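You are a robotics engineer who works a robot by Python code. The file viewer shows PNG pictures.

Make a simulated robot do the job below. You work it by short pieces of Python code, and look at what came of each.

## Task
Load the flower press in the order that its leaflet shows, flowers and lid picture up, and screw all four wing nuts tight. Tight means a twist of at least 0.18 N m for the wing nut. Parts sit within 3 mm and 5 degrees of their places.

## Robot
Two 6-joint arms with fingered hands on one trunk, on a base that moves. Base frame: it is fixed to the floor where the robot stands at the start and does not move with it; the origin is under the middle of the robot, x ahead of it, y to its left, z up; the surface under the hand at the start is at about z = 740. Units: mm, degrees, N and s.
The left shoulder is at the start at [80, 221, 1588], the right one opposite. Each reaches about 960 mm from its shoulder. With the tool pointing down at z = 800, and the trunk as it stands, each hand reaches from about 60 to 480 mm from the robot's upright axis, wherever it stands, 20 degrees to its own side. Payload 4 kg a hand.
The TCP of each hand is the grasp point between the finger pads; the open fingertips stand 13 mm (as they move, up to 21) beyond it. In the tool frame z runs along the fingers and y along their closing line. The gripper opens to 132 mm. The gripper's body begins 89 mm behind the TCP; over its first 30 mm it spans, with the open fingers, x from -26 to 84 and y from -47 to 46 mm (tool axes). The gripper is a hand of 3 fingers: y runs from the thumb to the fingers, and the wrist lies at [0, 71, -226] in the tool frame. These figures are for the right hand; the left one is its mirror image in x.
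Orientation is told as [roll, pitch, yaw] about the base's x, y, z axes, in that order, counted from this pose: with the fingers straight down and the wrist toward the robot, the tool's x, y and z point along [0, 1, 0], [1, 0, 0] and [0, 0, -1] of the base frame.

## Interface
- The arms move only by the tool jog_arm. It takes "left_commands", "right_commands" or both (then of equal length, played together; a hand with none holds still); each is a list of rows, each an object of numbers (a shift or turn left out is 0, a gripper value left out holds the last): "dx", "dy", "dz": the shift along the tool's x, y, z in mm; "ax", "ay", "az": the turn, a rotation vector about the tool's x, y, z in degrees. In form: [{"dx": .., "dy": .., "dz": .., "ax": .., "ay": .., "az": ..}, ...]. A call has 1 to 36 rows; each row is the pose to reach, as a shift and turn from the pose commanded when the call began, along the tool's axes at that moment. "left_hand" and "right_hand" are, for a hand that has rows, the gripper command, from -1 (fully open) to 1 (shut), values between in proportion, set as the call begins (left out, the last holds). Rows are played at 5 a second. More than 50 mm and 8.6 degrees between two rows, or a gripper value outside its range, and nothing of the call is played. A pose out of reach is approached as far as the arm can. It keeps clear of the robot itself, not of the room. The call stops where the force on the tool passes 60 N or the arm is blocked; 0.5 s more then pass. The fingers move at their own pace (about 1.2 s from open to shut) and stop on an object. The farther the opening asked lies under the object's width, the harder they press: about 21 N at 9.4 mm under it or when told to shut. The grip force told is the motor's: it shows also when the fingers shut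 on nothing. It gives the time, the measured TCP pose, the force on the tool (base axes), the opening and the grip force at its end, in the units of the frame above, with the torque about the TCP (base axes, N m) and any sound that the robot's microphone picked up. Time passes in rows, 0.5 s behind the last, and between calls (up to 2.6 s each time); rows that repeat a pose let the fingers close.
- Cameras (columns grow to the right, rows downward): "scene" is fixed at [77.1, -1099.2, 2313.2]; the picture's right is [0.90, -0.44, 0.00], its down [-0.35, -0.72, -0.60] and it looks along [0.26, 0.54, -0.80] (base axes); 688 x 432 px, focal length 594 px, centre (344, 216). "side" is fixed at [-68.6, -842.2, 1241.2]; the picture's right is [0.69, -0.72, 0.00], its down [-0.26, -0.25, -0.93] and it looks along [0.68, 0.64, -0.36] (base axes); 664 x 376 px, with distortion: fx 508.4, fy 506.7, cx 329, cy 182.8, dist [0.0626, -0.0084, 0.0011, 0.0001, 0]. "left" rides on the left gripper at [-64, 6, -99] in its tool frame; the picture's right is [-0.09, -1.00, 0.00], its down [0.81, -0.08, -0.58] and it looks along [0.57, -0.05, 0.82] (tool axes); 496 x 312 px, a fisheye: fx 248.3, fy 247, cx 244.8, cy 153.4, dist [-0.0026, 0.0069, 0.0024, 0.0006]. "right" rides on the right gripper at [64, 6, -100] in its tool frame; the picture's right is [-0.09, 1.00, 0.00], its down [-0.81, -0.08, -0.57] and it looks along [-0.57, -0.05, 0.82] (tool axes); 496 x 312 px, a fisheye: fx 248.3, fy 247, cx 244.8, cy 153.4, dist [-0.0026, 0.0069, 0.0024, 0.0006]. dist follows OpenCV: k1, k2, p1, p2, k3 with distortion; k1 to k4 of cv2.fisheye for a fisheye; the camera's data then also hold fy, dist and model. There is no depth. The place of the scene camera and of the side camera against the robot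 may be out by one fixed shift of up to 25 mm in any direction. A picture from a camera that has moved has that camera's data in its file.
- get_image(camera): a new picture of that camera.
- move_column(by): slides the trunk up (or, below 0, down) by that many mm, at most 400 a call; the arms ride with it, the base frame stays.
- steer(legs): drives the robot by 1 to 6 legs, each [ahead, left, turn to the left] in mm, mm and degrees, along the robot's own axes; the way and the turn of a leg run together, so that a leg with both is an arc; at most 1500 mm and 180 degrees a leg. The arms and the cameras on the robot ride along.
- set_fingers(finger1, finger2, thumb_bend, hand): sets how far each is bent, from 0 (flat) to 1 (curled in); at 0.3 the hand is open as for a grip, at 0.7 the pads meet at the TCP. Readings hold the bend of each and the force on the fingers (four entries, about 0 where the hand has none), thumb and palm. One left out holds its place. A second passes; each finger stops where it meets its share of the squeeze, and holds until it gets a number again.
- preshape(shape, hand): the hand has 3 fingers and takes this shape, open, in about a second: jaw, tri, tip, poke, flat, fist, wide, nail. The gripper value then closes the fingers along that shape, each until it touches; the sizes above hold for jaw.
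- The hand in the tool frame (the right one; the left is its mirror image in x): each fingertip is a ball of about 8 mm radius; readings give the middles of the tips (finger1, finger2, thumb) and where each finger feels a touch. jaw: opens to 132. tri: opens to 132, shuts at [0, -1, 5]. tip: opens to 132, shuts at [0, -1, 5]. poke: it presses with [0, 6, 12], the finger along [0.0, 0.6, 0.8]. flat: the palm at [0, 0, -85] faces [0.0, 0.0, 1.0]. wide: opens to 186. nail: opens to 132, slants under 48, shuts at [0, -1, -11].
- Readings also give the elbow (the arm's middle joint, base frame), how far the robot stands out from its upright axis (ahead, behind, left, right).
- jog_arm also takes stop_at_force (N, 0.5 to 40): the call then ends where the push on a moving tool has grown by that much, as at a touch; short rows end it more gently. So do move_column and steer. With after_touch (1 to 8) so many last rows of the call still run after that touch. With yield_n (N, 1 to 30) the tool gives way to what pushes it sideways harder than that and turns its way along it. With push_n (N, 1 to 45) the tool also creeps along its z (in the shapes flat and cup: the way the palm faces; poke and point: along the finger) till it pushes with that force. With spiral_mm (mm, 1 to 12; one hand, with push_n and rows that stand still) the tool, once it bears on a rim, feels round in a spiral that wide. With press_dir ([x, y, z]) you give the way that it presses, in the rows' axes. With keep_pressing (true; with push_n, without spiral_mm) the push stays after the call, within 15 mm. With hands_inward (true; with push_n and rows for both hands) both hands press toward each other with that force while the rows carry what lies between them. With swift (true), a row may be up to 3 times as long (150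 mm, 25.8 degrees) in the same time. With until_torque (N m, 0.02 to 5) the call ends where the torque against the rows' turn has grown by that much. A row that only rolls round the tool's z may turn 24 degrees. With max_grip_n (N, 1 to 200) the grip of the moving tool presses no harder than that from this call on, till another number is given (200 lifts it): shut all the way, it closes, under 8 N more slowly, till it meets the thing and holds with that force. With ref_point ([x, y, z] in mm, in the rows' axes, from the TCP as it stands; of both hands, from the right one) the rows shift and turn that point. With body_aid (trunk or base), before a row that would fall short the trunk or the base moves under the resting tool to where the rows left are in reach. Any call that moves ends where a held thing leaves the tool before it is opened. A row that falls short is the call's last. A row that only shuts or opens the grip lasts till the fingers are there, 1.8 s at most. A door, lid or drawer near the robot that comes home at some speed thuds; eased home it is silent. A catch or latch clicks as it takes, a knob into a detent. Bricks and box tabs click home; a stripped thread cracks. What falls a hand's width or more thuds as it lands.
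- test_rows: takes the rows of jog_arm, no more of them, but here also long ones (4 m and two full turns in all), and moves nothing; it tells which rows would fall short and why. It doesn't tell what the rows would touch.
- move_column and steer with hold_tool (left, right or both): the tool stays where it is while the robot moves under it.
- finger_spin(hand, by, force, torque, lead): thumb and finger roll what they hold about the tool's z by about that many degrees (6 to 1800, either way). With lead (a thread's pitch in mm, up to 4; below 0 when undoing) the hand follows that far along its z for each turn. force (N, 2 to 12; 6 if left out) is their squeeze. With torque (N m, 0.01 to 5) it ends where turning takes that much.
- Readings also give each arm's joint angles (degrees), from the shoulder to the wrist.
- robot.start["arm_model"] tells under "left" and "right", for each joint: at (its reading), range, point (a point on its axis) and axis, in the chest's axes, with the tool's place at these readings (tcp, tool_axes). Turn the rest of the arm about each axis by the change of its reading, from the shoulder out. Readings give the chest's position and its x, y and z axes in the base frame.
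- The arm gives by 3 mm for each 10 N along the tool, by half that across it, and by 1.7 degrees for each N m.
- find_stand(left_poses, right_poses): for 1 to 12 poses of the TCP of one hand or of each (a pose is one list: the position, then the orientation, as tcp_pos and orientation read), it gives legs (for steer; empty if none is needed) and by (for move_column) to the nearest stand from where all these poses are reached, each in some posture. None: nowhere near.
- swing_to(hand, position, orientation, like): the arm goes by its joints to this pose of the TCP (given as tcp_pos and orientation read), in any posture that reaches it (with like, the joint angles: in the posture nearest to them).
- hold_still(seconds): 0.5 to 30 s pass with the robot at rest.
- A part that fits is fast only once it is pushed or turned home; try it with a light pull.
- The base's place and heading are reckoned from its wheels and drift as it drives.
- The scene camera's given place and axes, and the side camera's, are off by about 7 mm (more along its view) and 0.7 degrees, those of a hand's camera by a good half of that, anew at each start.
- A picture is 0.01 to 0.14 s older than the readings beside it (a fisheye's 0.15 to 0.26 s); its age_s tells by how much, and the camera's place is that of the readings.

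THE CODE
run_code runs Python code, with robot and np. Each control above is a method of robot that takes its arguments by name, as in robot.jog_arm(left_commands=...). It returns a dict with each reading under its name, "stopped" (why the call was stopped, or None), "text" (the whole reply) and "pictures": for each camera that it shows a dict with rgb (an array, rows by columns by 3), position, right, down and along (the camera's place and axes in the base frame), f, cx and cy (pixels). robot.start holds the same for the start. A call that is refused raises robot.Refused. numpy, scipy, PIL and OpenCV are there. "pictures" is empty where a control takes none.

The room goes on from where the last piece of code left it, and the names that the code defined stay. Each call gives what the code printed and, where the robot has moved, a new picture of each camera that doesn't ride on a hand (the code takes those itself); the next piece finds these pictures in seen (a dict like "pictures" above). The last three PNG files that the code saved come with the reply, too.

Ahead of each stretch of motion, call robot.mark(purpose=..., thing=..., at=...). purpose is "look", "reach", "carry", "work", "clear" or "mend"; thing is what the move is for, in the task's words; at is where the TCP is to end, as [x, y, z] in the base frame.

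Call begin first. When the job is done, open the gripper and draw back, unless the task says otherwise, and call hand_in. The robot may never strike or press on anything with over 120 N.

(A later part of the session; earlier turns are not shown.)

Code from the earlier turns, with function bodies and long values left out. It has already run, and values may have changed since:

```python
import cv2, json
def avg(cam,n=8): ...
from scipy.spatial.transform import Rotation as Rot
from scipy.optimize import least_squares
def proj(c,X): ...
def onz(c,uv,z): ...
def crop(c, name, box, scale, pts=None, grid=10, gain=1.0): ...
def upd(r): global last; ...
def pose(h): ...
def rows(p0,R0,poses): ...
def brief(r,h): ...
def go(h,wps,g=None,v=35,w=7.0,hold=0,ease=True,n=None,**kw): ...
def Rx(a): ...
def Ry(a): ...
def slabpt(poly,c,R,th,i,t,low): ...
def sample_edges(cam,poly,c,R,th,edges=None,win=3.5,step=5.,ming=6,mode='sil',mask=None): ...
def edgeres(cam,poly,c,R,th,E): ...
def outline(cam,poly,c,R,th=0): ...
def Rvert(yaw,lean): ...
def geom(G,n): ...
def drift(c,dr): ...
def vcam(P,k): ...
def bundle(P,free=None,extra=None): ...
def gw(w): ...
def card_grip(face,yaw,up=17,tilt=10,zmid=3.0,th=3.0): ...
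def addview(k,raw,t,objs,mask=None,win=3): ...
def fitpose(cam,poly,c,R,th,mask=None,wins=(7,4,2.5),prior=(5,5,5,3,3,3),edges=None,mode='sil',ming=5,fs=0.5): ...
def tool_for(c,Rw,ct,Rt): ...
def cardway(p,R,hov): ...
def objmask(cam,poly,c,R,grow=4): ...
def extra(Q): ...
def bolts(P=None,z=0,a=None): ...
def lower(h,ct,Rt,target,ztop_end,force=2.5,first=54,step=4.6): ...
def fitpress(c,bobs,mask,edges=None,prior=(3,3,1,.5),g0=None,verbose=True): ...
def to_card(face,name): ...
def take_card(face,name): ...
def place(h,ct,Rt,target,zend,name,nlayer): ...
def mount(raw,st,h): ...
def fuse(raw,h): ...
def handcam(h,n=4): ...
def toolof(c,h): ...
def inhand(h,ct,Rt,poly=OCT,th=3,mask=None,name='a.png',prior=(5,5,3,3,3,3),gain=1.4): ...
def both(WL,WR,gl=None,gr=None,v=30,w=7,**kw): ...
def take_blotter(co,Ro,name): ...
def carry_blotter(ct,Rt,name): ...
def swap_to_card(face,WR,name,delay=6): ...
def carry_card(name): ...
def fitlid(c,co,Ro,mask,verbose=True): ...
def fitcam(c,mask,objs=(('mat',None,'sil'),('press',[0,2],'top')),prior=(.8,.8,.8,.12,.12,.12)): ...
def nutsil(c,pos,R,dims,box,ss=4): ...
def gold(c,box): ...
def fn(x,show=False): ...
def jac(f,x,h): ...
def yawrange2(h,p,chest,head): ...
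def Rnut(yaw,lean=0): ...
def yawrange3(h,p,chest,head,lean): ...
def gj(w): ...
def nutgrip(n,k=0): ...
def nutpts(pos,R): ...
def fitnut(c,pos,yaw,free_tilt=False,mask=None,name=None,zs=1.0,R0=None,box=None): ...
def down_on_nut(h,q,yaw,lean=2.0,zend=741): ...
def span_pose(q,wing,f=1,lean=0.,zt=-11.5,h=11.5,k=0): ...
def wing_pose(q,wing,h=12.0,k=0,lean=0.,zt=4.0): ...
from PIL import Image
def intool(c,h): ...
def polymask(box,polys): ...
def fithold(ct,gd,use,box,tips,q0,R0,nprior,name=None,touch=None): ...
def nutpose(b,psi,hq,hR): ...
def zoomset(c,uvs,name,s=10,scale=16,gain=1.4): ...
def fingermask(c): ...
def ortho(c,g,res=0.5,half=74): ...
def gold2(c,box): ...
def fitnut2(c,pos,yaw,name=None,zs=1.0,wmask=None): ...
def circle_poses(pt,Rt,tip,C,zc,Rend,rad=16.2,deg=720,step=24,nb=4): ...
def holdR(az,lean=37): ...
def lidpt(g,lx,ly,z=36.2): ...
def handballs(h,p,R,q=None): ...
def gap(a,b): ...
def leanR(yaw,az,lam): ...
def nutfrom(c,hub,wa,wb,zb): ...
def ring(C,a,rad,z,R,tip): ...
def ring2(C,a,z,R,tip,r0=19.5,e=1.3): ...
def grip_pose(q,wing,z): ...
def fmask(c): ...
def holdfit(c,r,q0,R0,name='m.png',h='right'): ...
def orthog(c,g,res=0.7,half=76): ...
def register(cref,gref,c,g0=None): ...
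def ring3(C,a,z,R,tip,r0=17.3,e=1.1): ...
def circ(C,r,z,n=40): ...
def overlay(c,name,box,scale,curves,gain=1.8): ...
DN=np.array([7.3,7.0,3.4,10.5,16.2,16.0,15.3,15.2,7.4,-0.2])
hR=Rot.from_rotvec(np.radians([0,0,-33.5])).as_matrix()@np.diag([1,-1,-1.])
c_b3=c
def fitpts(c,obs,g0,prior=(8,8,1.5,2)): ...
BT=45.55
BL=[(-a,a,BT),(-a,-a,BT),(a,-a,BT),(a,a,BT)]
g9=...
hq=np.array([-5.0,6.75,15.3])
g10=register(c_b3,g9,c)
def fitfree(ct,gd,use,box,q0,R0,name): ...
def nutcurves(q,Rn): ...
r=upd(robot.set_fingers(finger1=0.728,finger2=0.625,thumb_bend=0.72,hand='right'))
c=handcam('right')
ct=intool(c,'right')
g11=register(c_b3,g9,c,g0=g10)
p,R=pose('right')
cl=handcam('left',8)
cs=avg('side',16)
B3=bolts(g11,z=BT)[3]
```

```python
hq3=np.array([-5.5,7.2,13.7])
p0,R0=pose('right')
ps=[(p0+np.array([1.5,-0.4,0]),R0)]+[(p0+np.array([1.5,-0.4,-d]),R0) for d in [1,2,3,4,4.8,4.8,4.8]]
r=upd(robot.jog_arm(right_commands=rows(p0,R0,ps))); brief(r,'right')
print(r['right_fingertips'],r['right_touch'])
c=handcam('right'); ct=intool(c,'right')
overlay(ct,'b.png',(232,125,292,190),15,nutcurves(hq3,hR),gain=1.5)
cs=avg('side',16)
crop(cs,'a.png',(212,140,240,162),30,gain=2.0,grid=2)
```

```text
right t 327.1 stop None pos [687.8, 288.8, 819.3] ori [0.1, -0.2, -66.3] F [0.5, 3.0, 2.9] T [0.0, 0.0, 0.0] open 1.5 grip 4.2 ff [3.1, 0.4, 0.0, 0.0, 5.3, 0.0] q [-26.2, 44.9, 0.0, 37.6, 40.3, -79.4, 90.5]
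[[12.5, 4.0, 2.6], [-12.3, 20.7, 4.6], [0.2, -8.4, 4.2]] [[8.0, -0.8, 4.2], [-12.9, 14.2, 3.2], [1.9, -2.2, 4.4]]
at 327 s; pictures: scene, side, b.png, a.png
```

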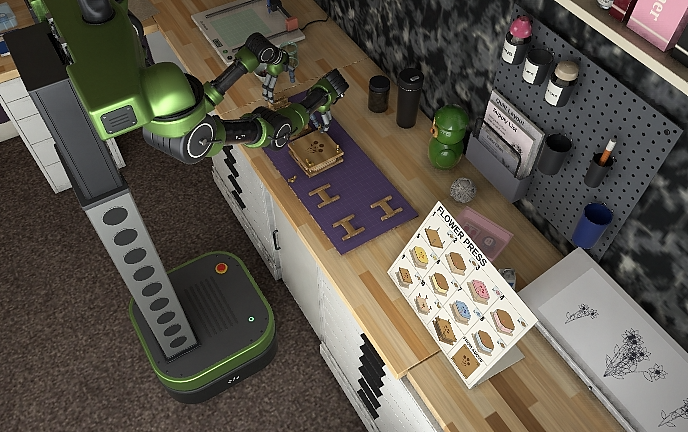

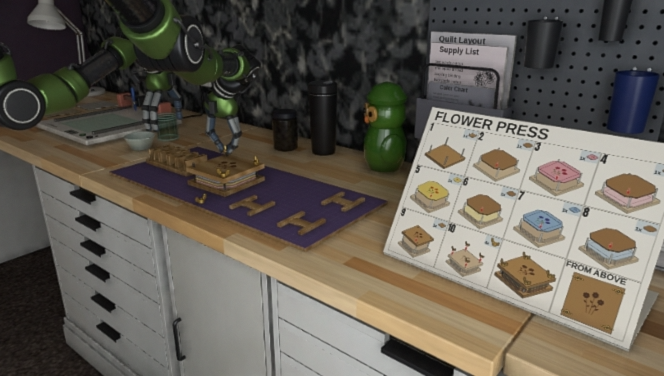

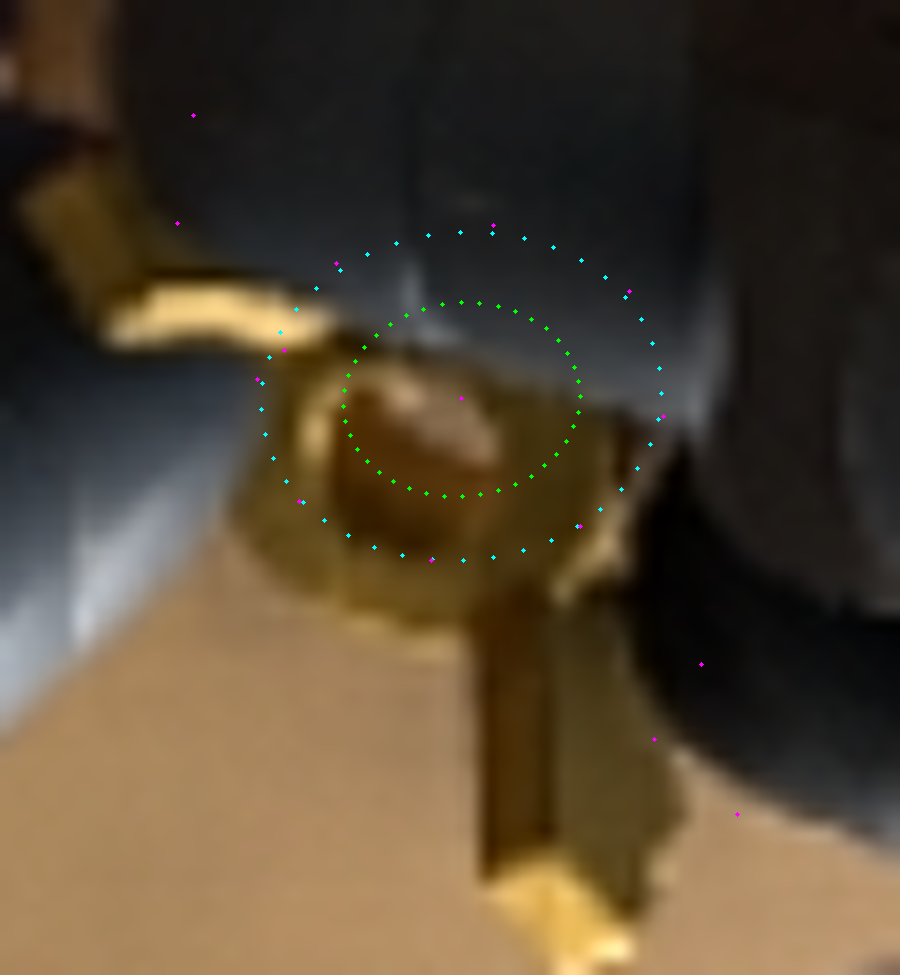

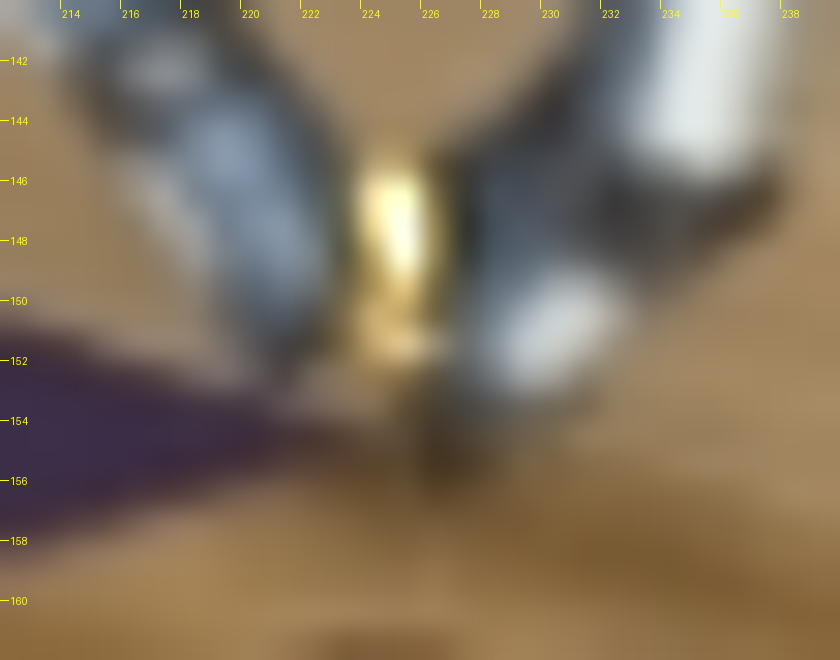

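```python
def fitnutpts(ct,obs,q0,R0,zs=1.5):
    ap=lambda x:(q0+x[:3],Rot.from_rotvec(np.radians(x[3:])).as_matrix()@R0)
    def f(x):
        q,R=ap(x)
        return np.r_[np.concatenate([proj(ct,q+R@np.array(X,float))[0]-uv for X,uv in obs]),x/np.array([8,8,zs,40,40,40])]
    s=least_squares(f,np.zeros(6)); q,R=ap(s.x); print('base',q.round(2),'up',R[:,2].round(3),'wing',R[:,0].round(3),s.fun[:-6].round(1)); return q,R
print(hR[:,0])
obs=[((0,0,7),(260.3,156.3)),((10.5,0,16.2),(240.3,146.3)),((16,0,15.3),(235.3,137.7)),((-10.5,0,16.2),(266.7,183)),((-16,0,15.3),(272,189.3))]
q1,R1=fitnutpts(ct,obs,hq3,hR,zs=3)
tips=np.array(r['right_fingertips']); tch=np.array(r['right_touch'])
for nm,t,tc in zip(['F1','F2','T'],tips,tch): print('  ',nm,(R1.T@(t-q1)).round(1),(R1.T@(tc-q1)).round(1))
p,R=pose('right'); print('world base',p+R@q1,'up',R@R1[:,2],'bolt',B3)
bx=(228,120,296,198)
S=nutsil(ct,q1,R1,DN,np.array(bx)); im=overlay(ct,'b.png',bx,13,nutcurves(q1,R1)+[(q1+circ([0,0],3.4,0)@R1.T,(255,255,255))],gain=2.2)
cs_,_=cv2.findContours((cv2.resize(S,None,fx=13,fy=13,interpolation=cv2.INTER_CUBIC)>0.5).astype(np.uint8),cv2.RETR_LIST,cv2.CHAIN_APPROX_NONE)
cv2.drawContours(im,cs_,-1,(255,255,0),1); Image.fromarray(im).save('b.png')
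cl=handcam('left',8)
crop(cl,'a.png',(190,212,235,262),18,gain=1.8,grid=5)
```

```text
[ 0.83 -0.55  0.  ]
base [-6.82  8.46  8.61] up [ 0.17 -0.4  -0.9 ] wing [ 0.78 -0.51  0.37] [ 0.   0.5  0.7  1.  -0.1 -0.3 -1.1 -1.4  0.4 -0.1]
   F1 [15.1 -9.7 10.4] [14.6 -2.9 10.1]
   F2 [-12.   -6.9  -2.2] [-9.6 -1.9  1.6]
   T [12.4  7.6 11.9] [10.6  1.9  9.5]
world base [684.98 278.29 810.71] up [-0.01  0.43  0.9 ] bolt [685.71 280.4  806.52]
at 327 s; pictures: b.png, a.png
```

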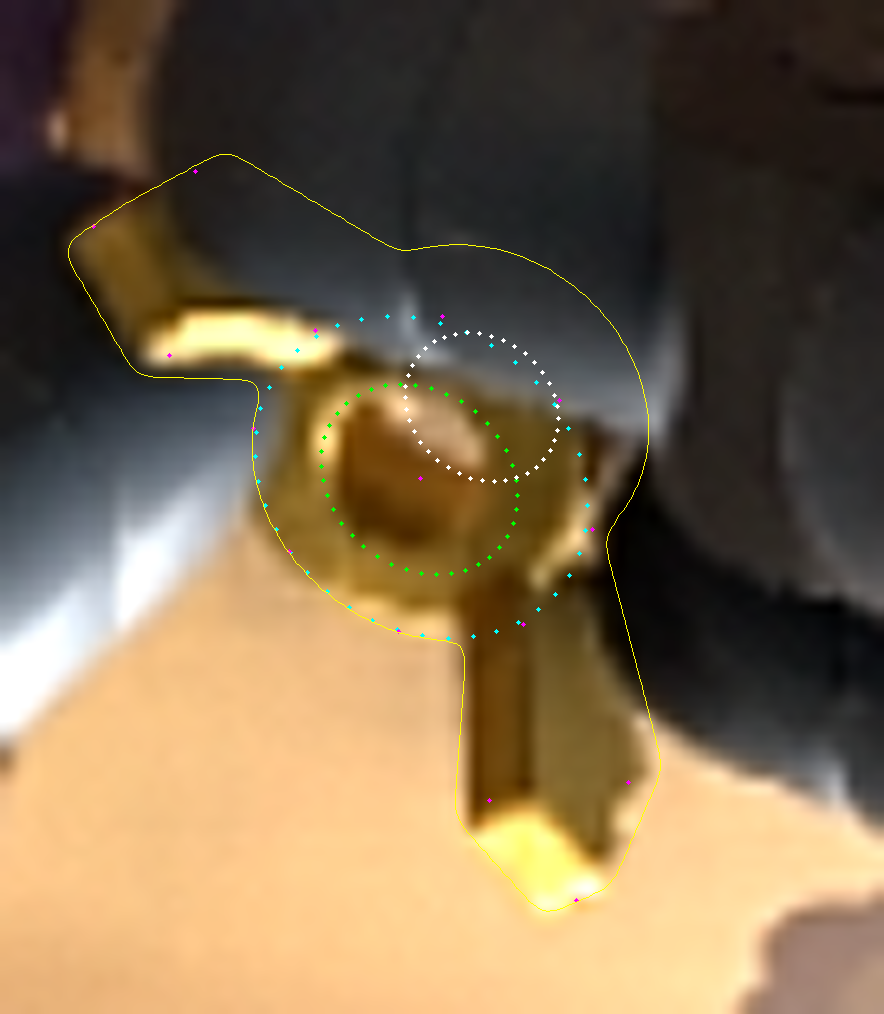

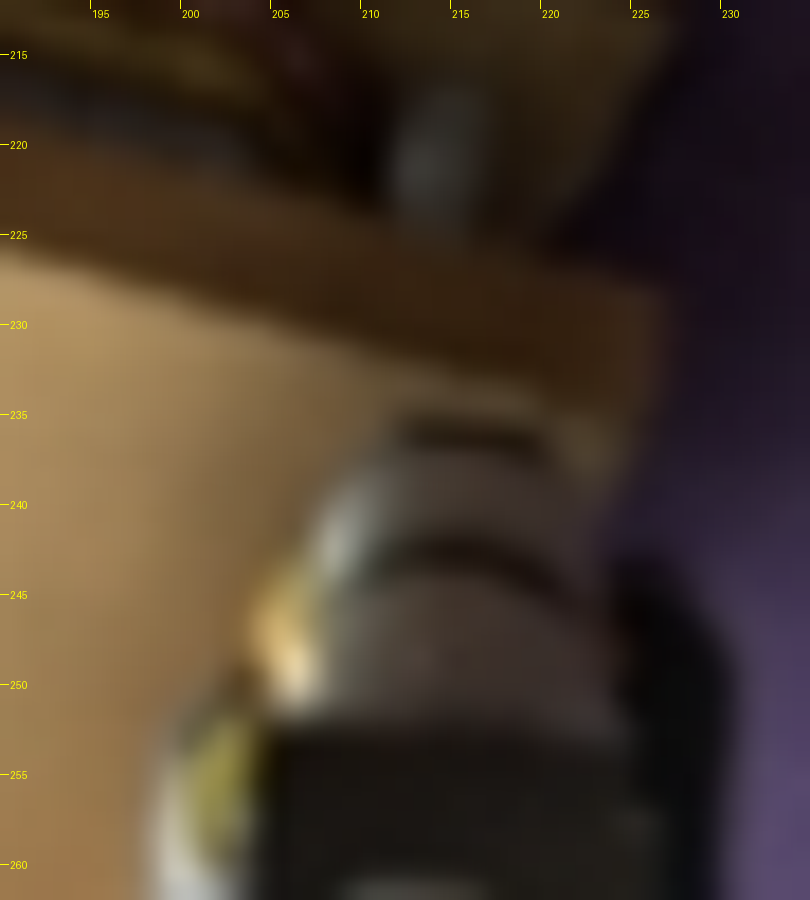

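```python
p0,R0=pose('right')
tgt=p0+R0@np.array([-36,4,0]); tgt[2]=812.6
robot.mark(purpose='mend',thing='tilted third wing nut, stand it level on the lid',at=[round(v) for v in tgt])
wps=[(p0+np.array([0,0,7]),R0),(np.r_[(p0[:2]*0.35+tgt[:2]*0.65),826],R0),(tgt+[0,0,5],R0),(tgt,R0)]
r=go('right',wps,v=8,hold=1)
print(r['right_fingertips'],r['right_touch'])
c=handcam('right'); ct=intool(c,'right')
overlay(ct,'b.png',bx,12,nutcurves(q1,R1),gain=1.8)
crop(c,'a.png',(150,20,400,260),4,gain=1.6,grid=20)
```

```text
right t 329.2 stop None pos [656.6, 270.6, 811.4] ori [0.1, -0.2, -66.3] F [-0.5, -0.4, -0.1] T [-0.01, -0.01, -0.01] open 1.5 grip 4.4 ff [3.3, 1.4, 0.1, 0.0, 4.8, 0.0] q [-26.3, 35.3, 0.0, 53.5, 39.7, -84.2, 94.7]
[[12.1, 4.2, 4.7], [-11.8, 20.3, 5.8], [-0.6, -7.3, 4.0]] [[8.0, 0.1, 3.8], [-12.4, 17.3, 7.9], [1.8, -1.0, 4.4]]
at 329 s; pictures: scene, side, b.png, a.png
```

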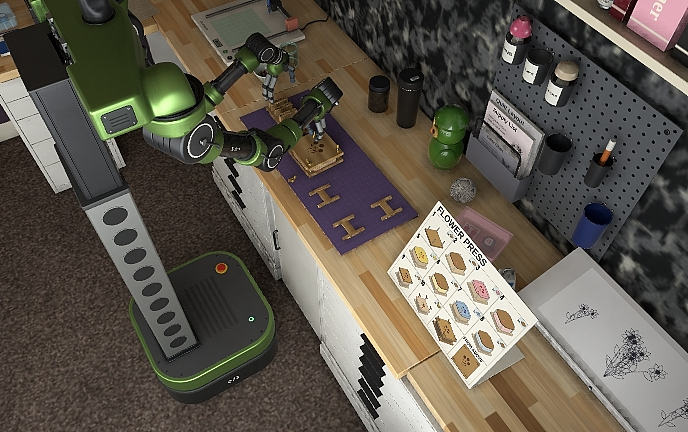

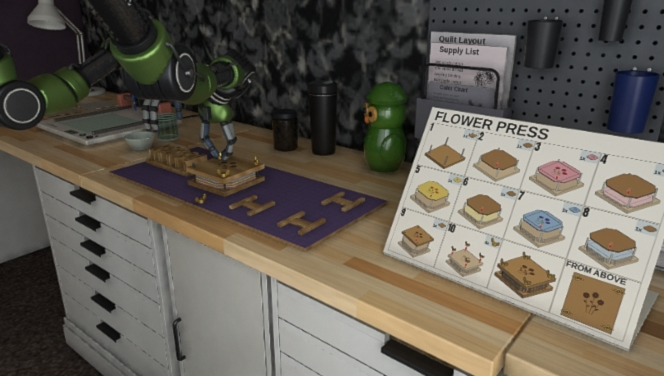

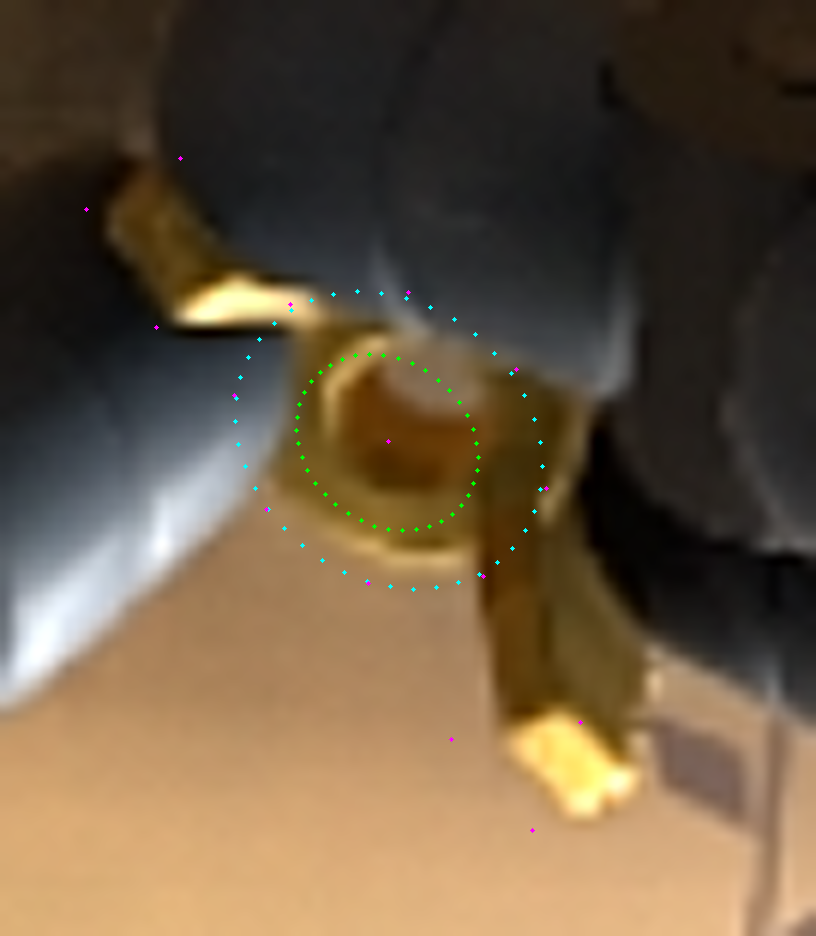

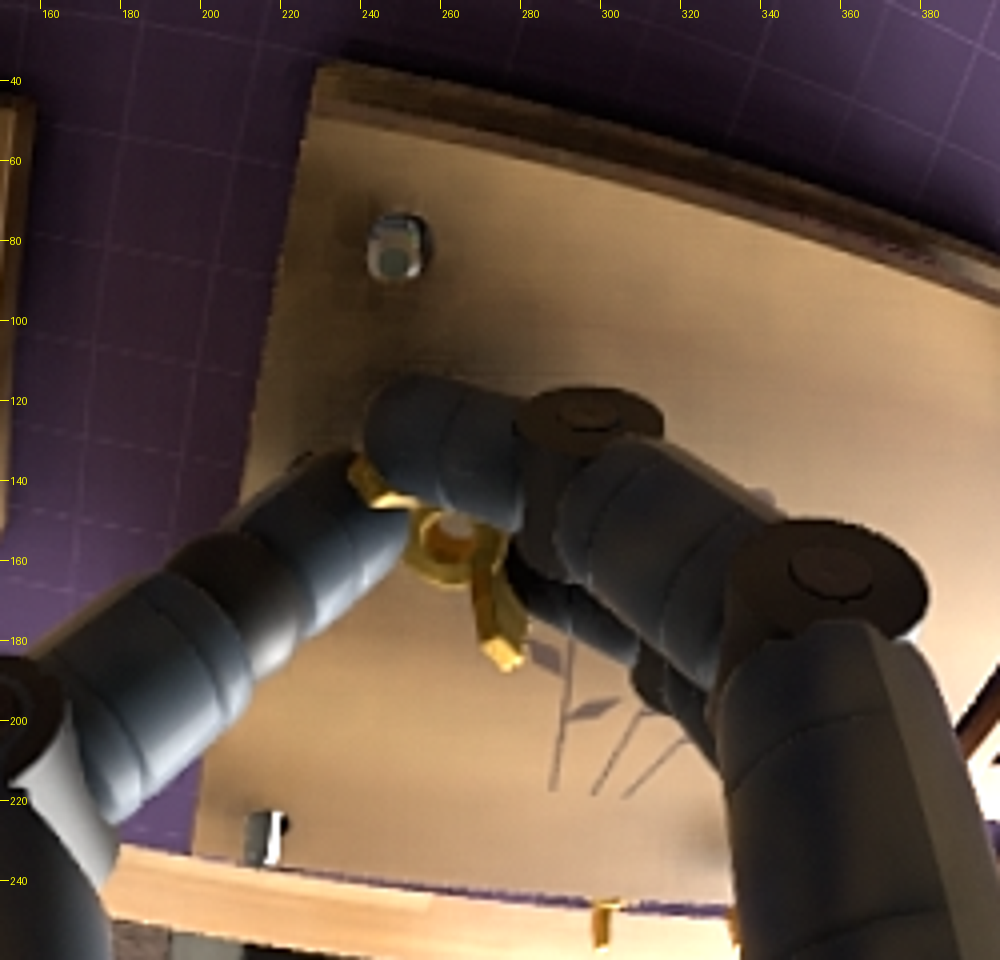

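```python
r=upd(robot.set_fingers(finger1=0.68,finger2=0.605,thumb_bend=0.68,hand='right')); brief(r,'right')
print(r['right_fingertips'],r.get('right_touch'))
c=handcam('right',8); ct=intool(c,'right')
overlay(ct,'b.png',bx,12,nutcurves(hq,hR),gain=1.8)
crop(c,'a.png',(232,62,268,100),24,gain=2.4,grid=5)
```

```text
right t 330.5 stop None pos [656.3, 270.5, 811.2] ori [0.1, -0.3, -66.3] F [1.1, 0.2, 0.5] T [0.03, -0.02, 0.03] open 7.7 grip 0.1 ff [0.0, 0.3, 0.1, 0.1, 0.0, 0.0] q [-26.3, 35.3, 0.0, 53.5, 39.7, -84.2, 94.7]
[[11.7, 7.9, 4.9], [-12.1, 23.4, 6.2], [0.3, -11.4, 3.9]] None
at 331 s; pictures: scene, side, b.png, a.png
```

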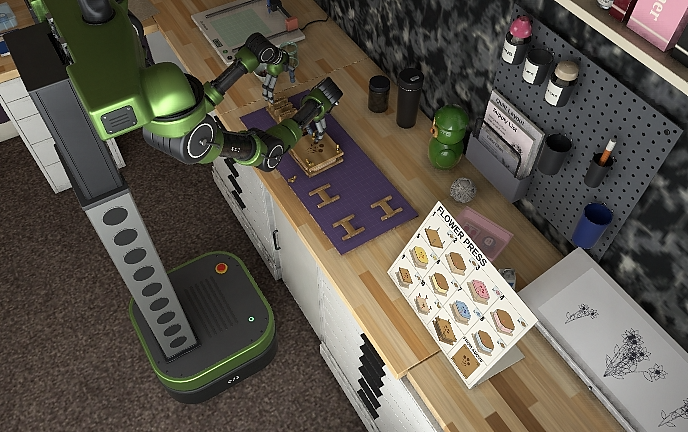

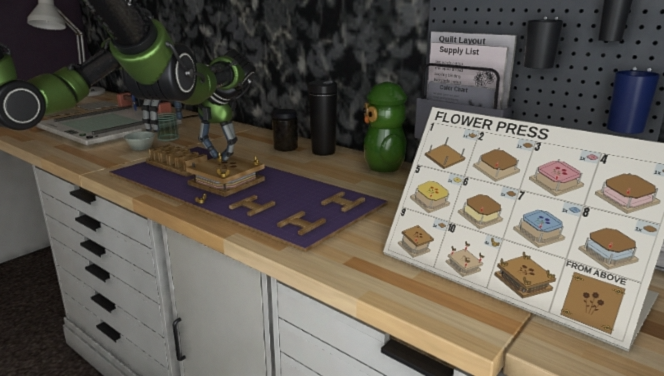

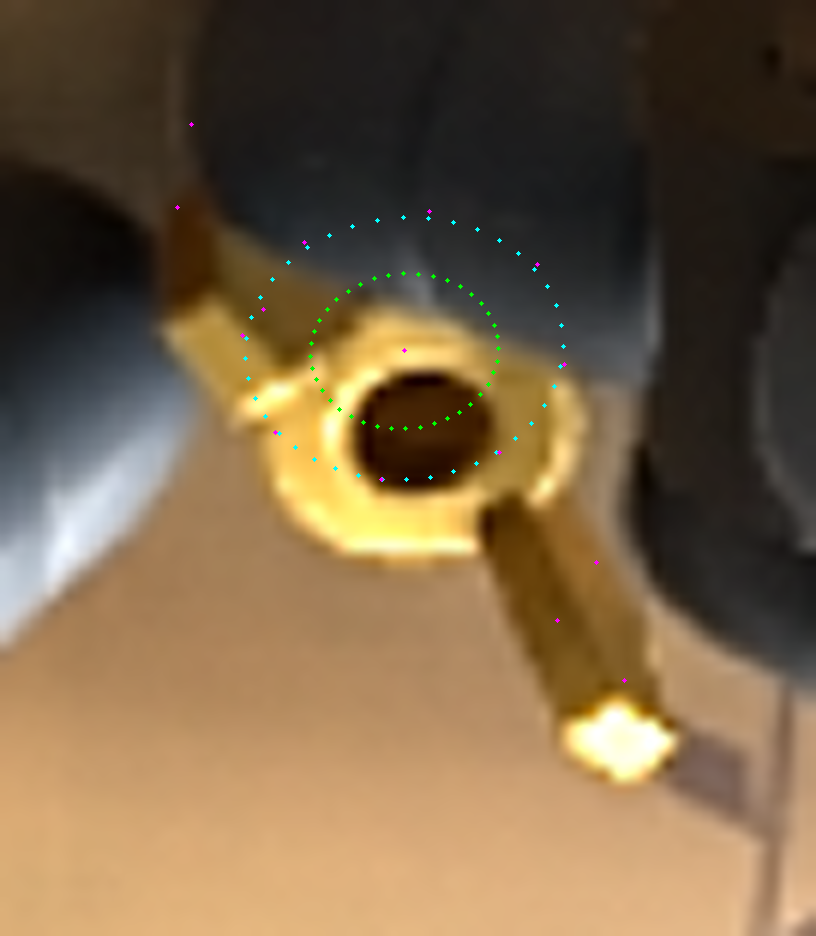

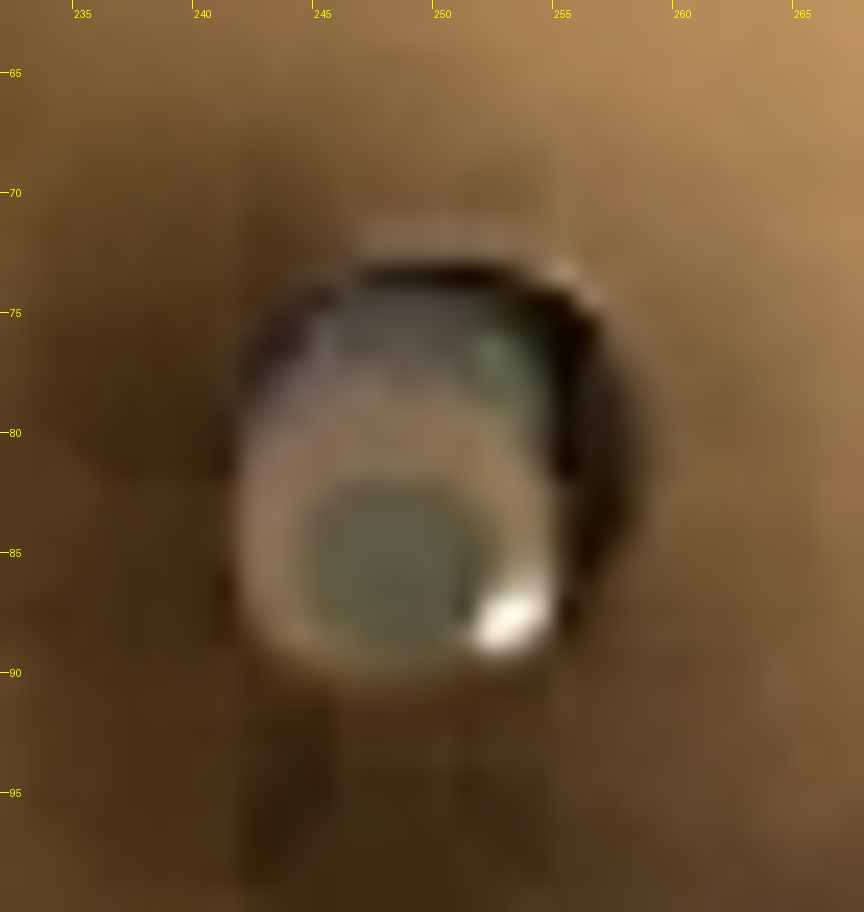

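```python
zoomset(c,proj(c,[bolts(g11,z=BT)[0],bolts(g11,z=BT)[3]]),'a.png',s=12)
print(proj(c,bolts(g11,z=BT)))
Image.fromarray(cv2.resize(np.clip(np.asarray(c['rgb'],float)*1.5,0,255).astype(np.uint8),None,fx=2.5,fy=2.5,interpolation=cv2.INTER_CUBIC)).save('b.png')
for z in (805.5,806.5,807.5): print(z,onz(c,(248.7,85.8),z)[0].round(2), onz(c,(263.25,155.9),z-2.4)[0].round(2))
obs=[((0,0,7),(263.25,155.9)),((10.5,0,16.2),(250,153.3)),((16,0,15.3),(244,146.3)),((-13.2,0,15.8),(279.7,181.8))]
q2,R2=fitnutpts(ct,obs,np.array([-7.5,7.5,14.4]),hR,zs=.3)
```

```text
[[215.   237.15]
 [350.36 247.76]
 [428.53 135.74]
 [248.26  87.92]]
805.5 [686.42 280.41 805.5 ] [650.15 259.5  803.1 ]
806.5 [686.75 280.54 806.5 ] [650.8  259.81 804.1 ]
807.5 [687.07 280.67 807.5 ] [651.44 260.13 805.1 ]
base [-9.37  7.84 14.39] up [ 0.01 -0.04 -1.  ] wing [ 0.81 -0.59  0.03] [ 0.4  0.6  0.7  0.6 -0.6 -0.6 -0.5 -0.7]
at 331 s; pictures: tmp.png, a.png, b.png
```

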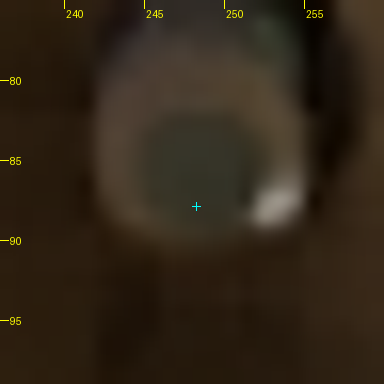

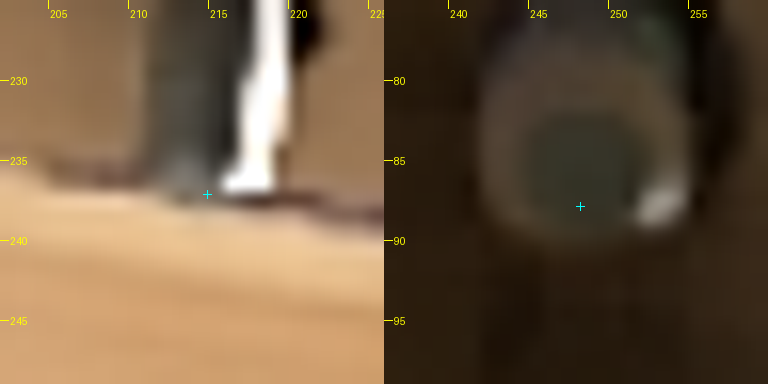

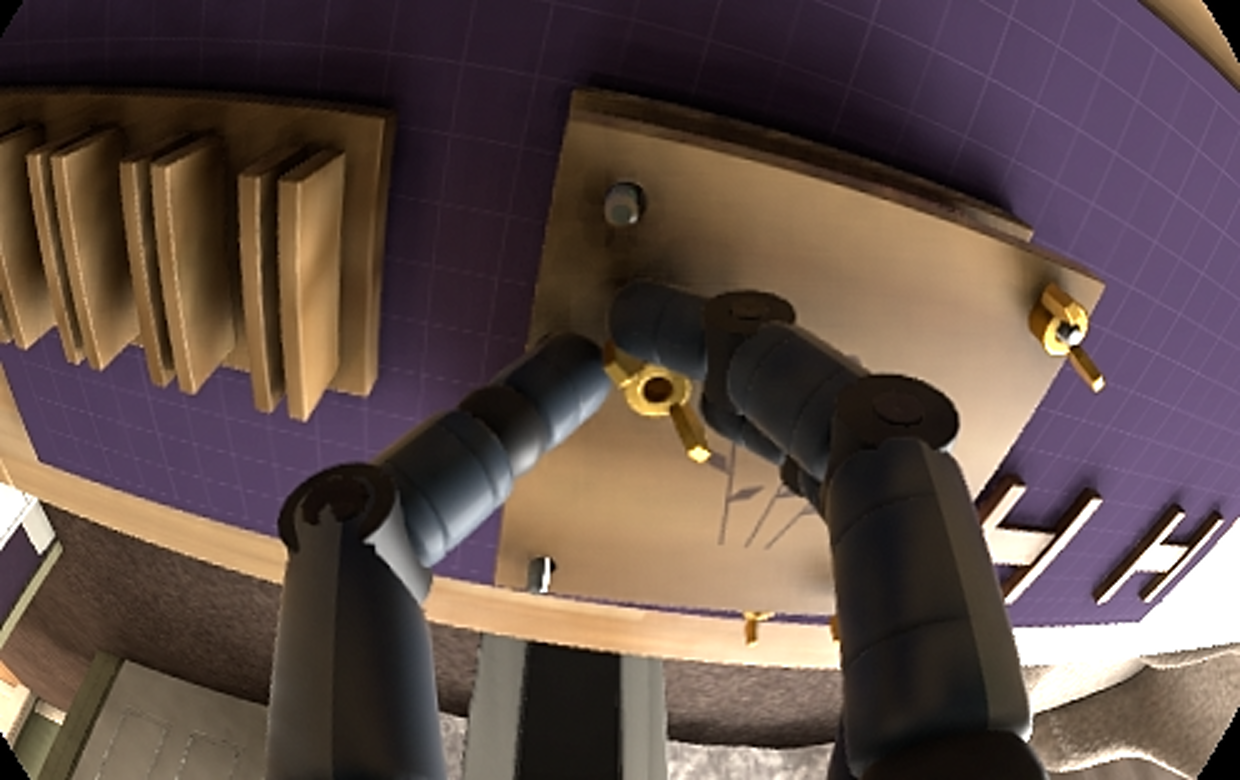

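```python
g12=fitpts(c,[(BL[0],(215.2,236.2)),(BL[2],(427.7,134.2)),(BL[3],(248.7,85.8))],g11,prior=(8,8,3,2))
print(bolts(g12,z=BT))
p0,R0=pose('right')
tgt=p0+R0@np.array([-4.1,1.8,-1.2])
robot.mark(purpose='mend',thing='third wing nut, regrip level',at=[round(v) for v in tgt])
r=go('right',[(tgt,R0)],v=3,ease=False,hold=1)
c=handcam('right',4); ct=intool(c,'right')
overlay(ct,'b.png',bx,12,nutcurves(hq,hR),gain=1.8)
```

```text
press [636.52 217.58 760.06   6.62] [-0.1 -0.5  0.5  0.1 -0.2  0.3]
[[573.65 267.38 805.61]
 [586.72 154.72 805.61]
 [699.38 167.79 805.61]
 [686.31 280.45 805.61]]
right t 331.5 stop None pos [654.1, 268.7, 814.3] ori [0.1, -0.2, -66.3] F [0.2, 0.3, 0.1] T [0.03, -0.01, 0.0] open 10.7 grip 0.0 ff [0.0, 0.0, 0.0, 0.0, 0.0, 0.1] q [-26.1, 34.4, 0.0, 55.3, 39.6, -85.0, 95.1]
at 331 s; pictures: scene, side, b.png
```

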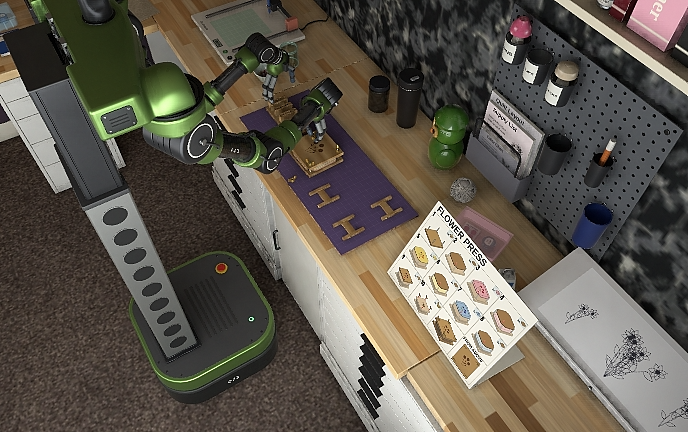

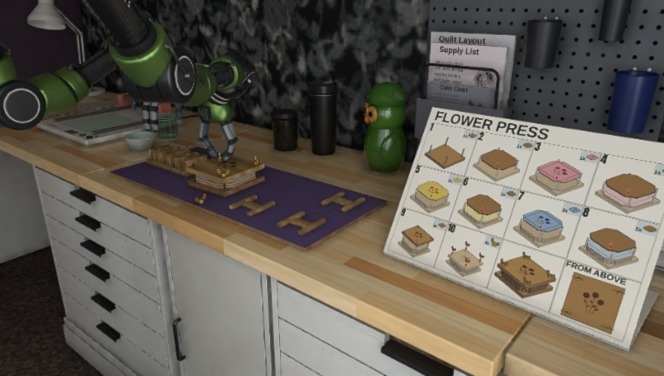

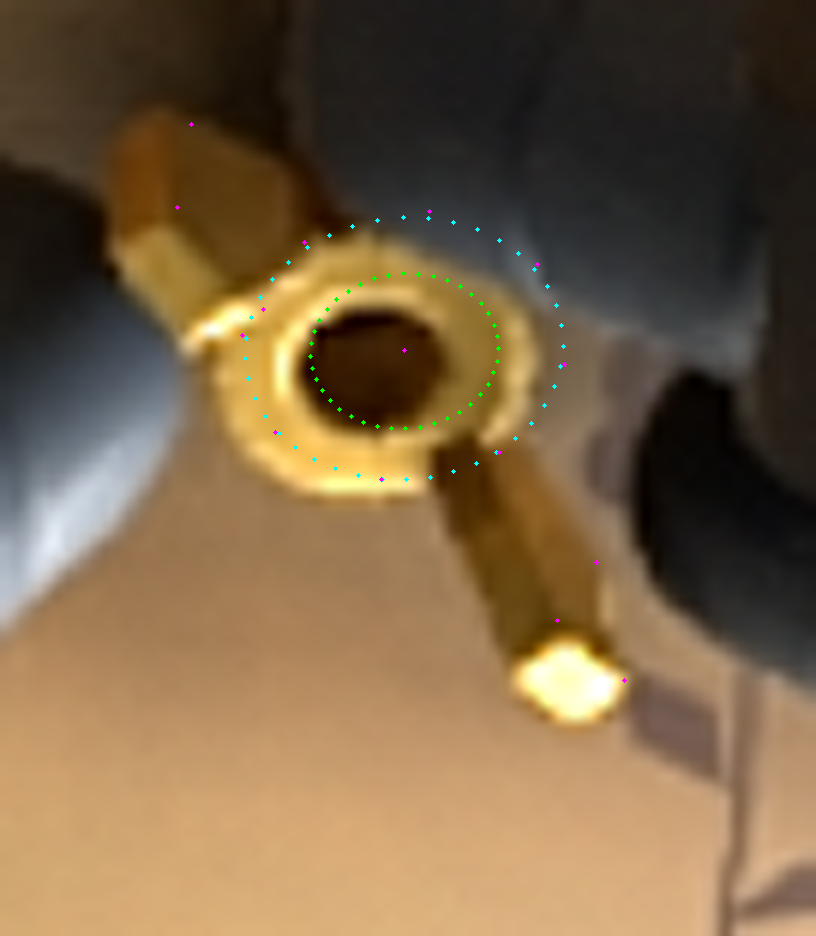

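```python
c=handcam('right',8)
zoomset(c,proj(c,bolts(g12,z=BT)[[0,2,3]]),'a.png',s=12,gain=1.8)
print(proj(c,bolts(g12,z=BT)))
print(toolof(c,'right')[0])
```

```text
[[212.51 231.52]
 [348.29 243.5 ]
 [425.22 129.75]
 [244.46  80.45]]
[654.68 267.71 813.81]
at 331 s; pictures: tmp.png, a.png
```

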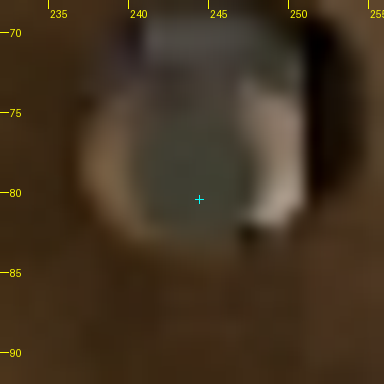

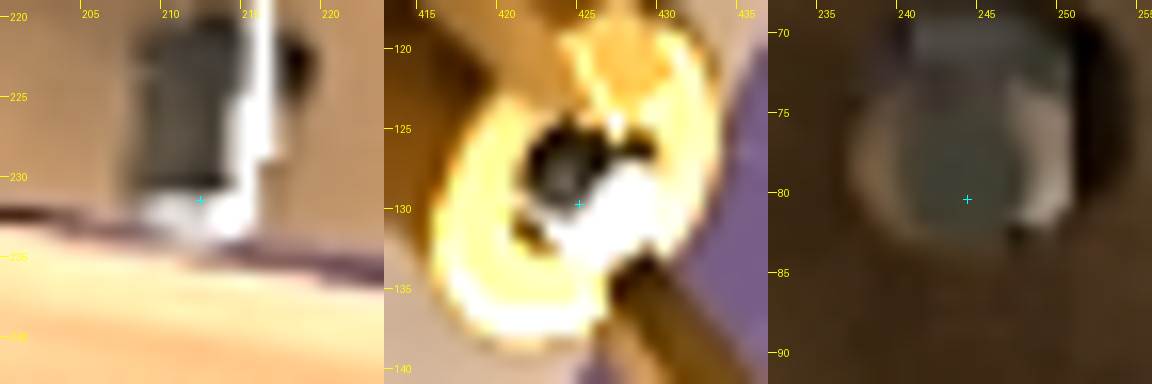

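```python
r=upd(robot.set_fingers(finger1=0.735,finger2=0.625,thumb_bend=0.725,hand='right')); brief(r,'right')
print(r['right_fingertips'],r.get('right_touch'))
c=handcam('right',8); ct=intool(c,'right')
overlay(ct,'b.png',bx,12,nutcurves(hq,hR),gain=1.6)
zoomset(c,proj(c,bolts(g12,z=BT)[[0,2,3]]),'a.png',s=12,gain=1.8)
print(proj(c,bolts(g12,z=BT)))
```

```text
right t 332.5 stop None pos [654.5, 268.5, 814.8] ori [0.1, -0.2, -66.3] F [0.4, 0.2, -0.3] T [0.01, -0.03, -0.03] open 1.0 grip 8.9 ff [7.2, 1.9, 0.0, 0.0, 9.9, 0.1] q [-26.1, 34.5, 0.0, 55.2, 39.6, -85.0, 95.1]
[[12.0, 4.4, 3.0], [-11.8, 20.8, 6.5], [0.1, -6.6, 3.8]] [[7.9, -0.4, 4.0], [-16.0, 16.0, 7.5], [1.6, -0.9, 4.4]]
[[212.21 231.36]
 [347.76 243.38]
 [424.43 129.87]
 [243.85  80.84]]
at 333 s; pictures: scene, side, b.png, tmp.png, a.png
```

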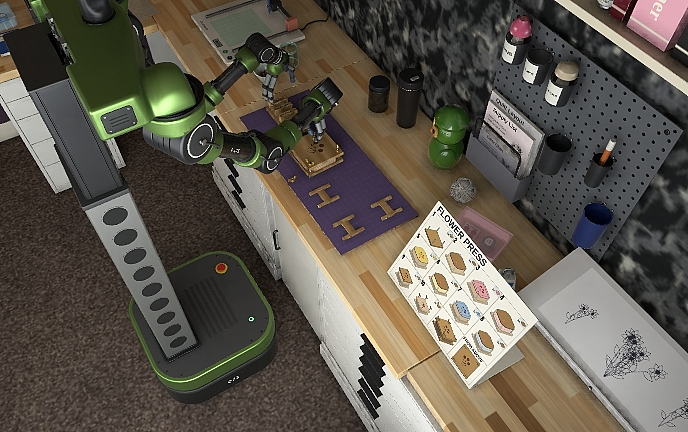

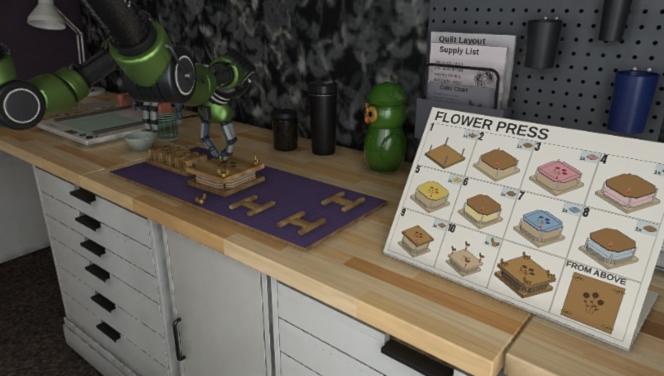

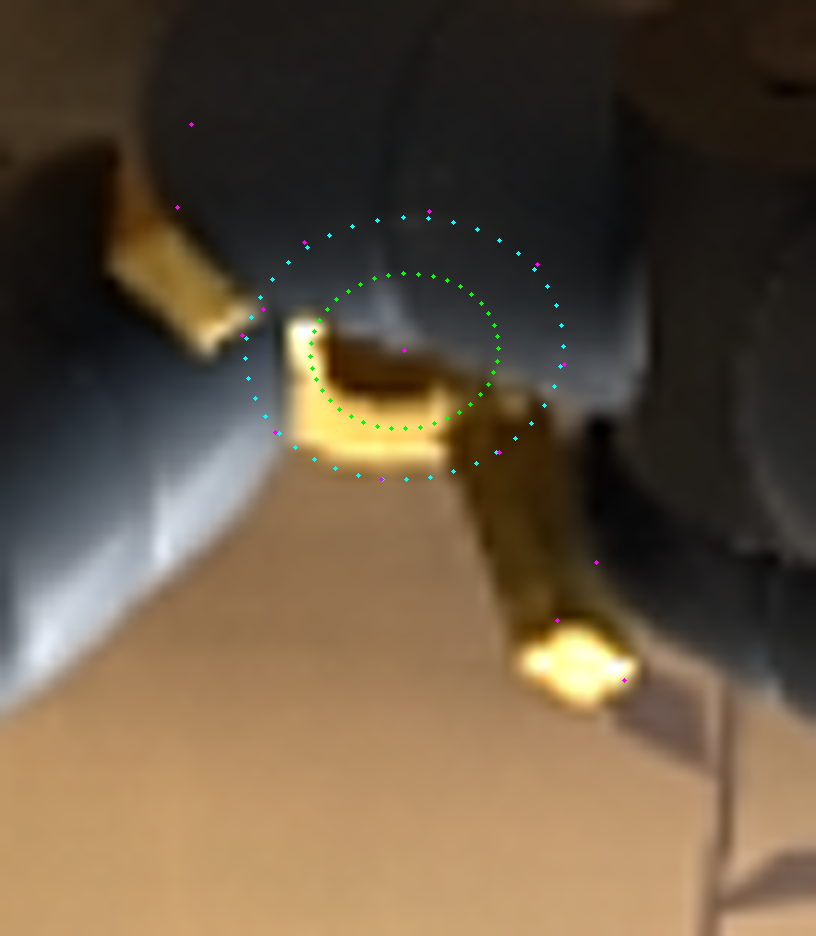

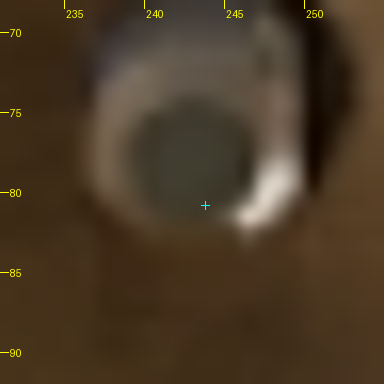

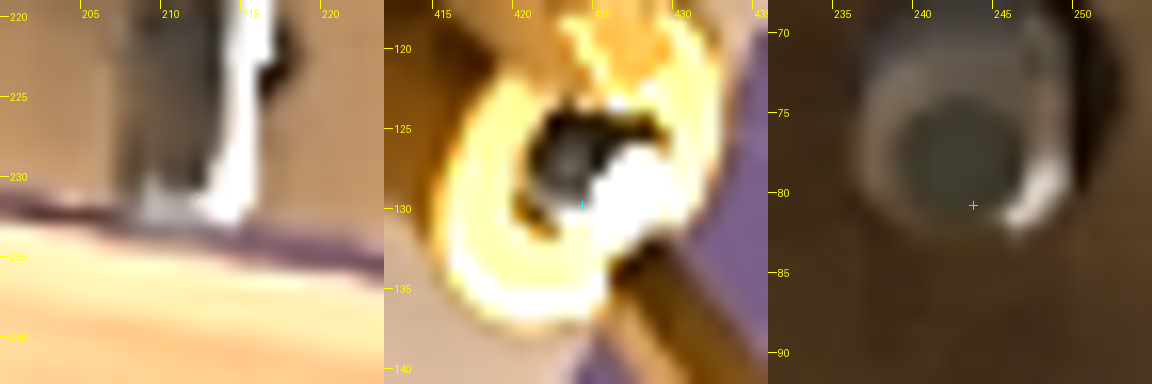

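```python
c=handcam('right',12); ct=intool(c,'right')
crop(c,'a.png',(232,130,290,186),17,gain=1.3,grid=5)
cs=avg('side',16)
crop(cs,'b.png',(205,142,245,172),24,gain=2.0,grid=2)
cl=handcam('left',8)
p,R=pose('right'); u=proj(cl,[p+R@hq])[0].astype(int)
crop(cl,'c.png',(u[0]-28,u[1]-25,u[0]+28,u[1]+25),16,gain=1.8,grid=5)
```

```text
at 333 s; pictures: a.png, b.png, c.png
```

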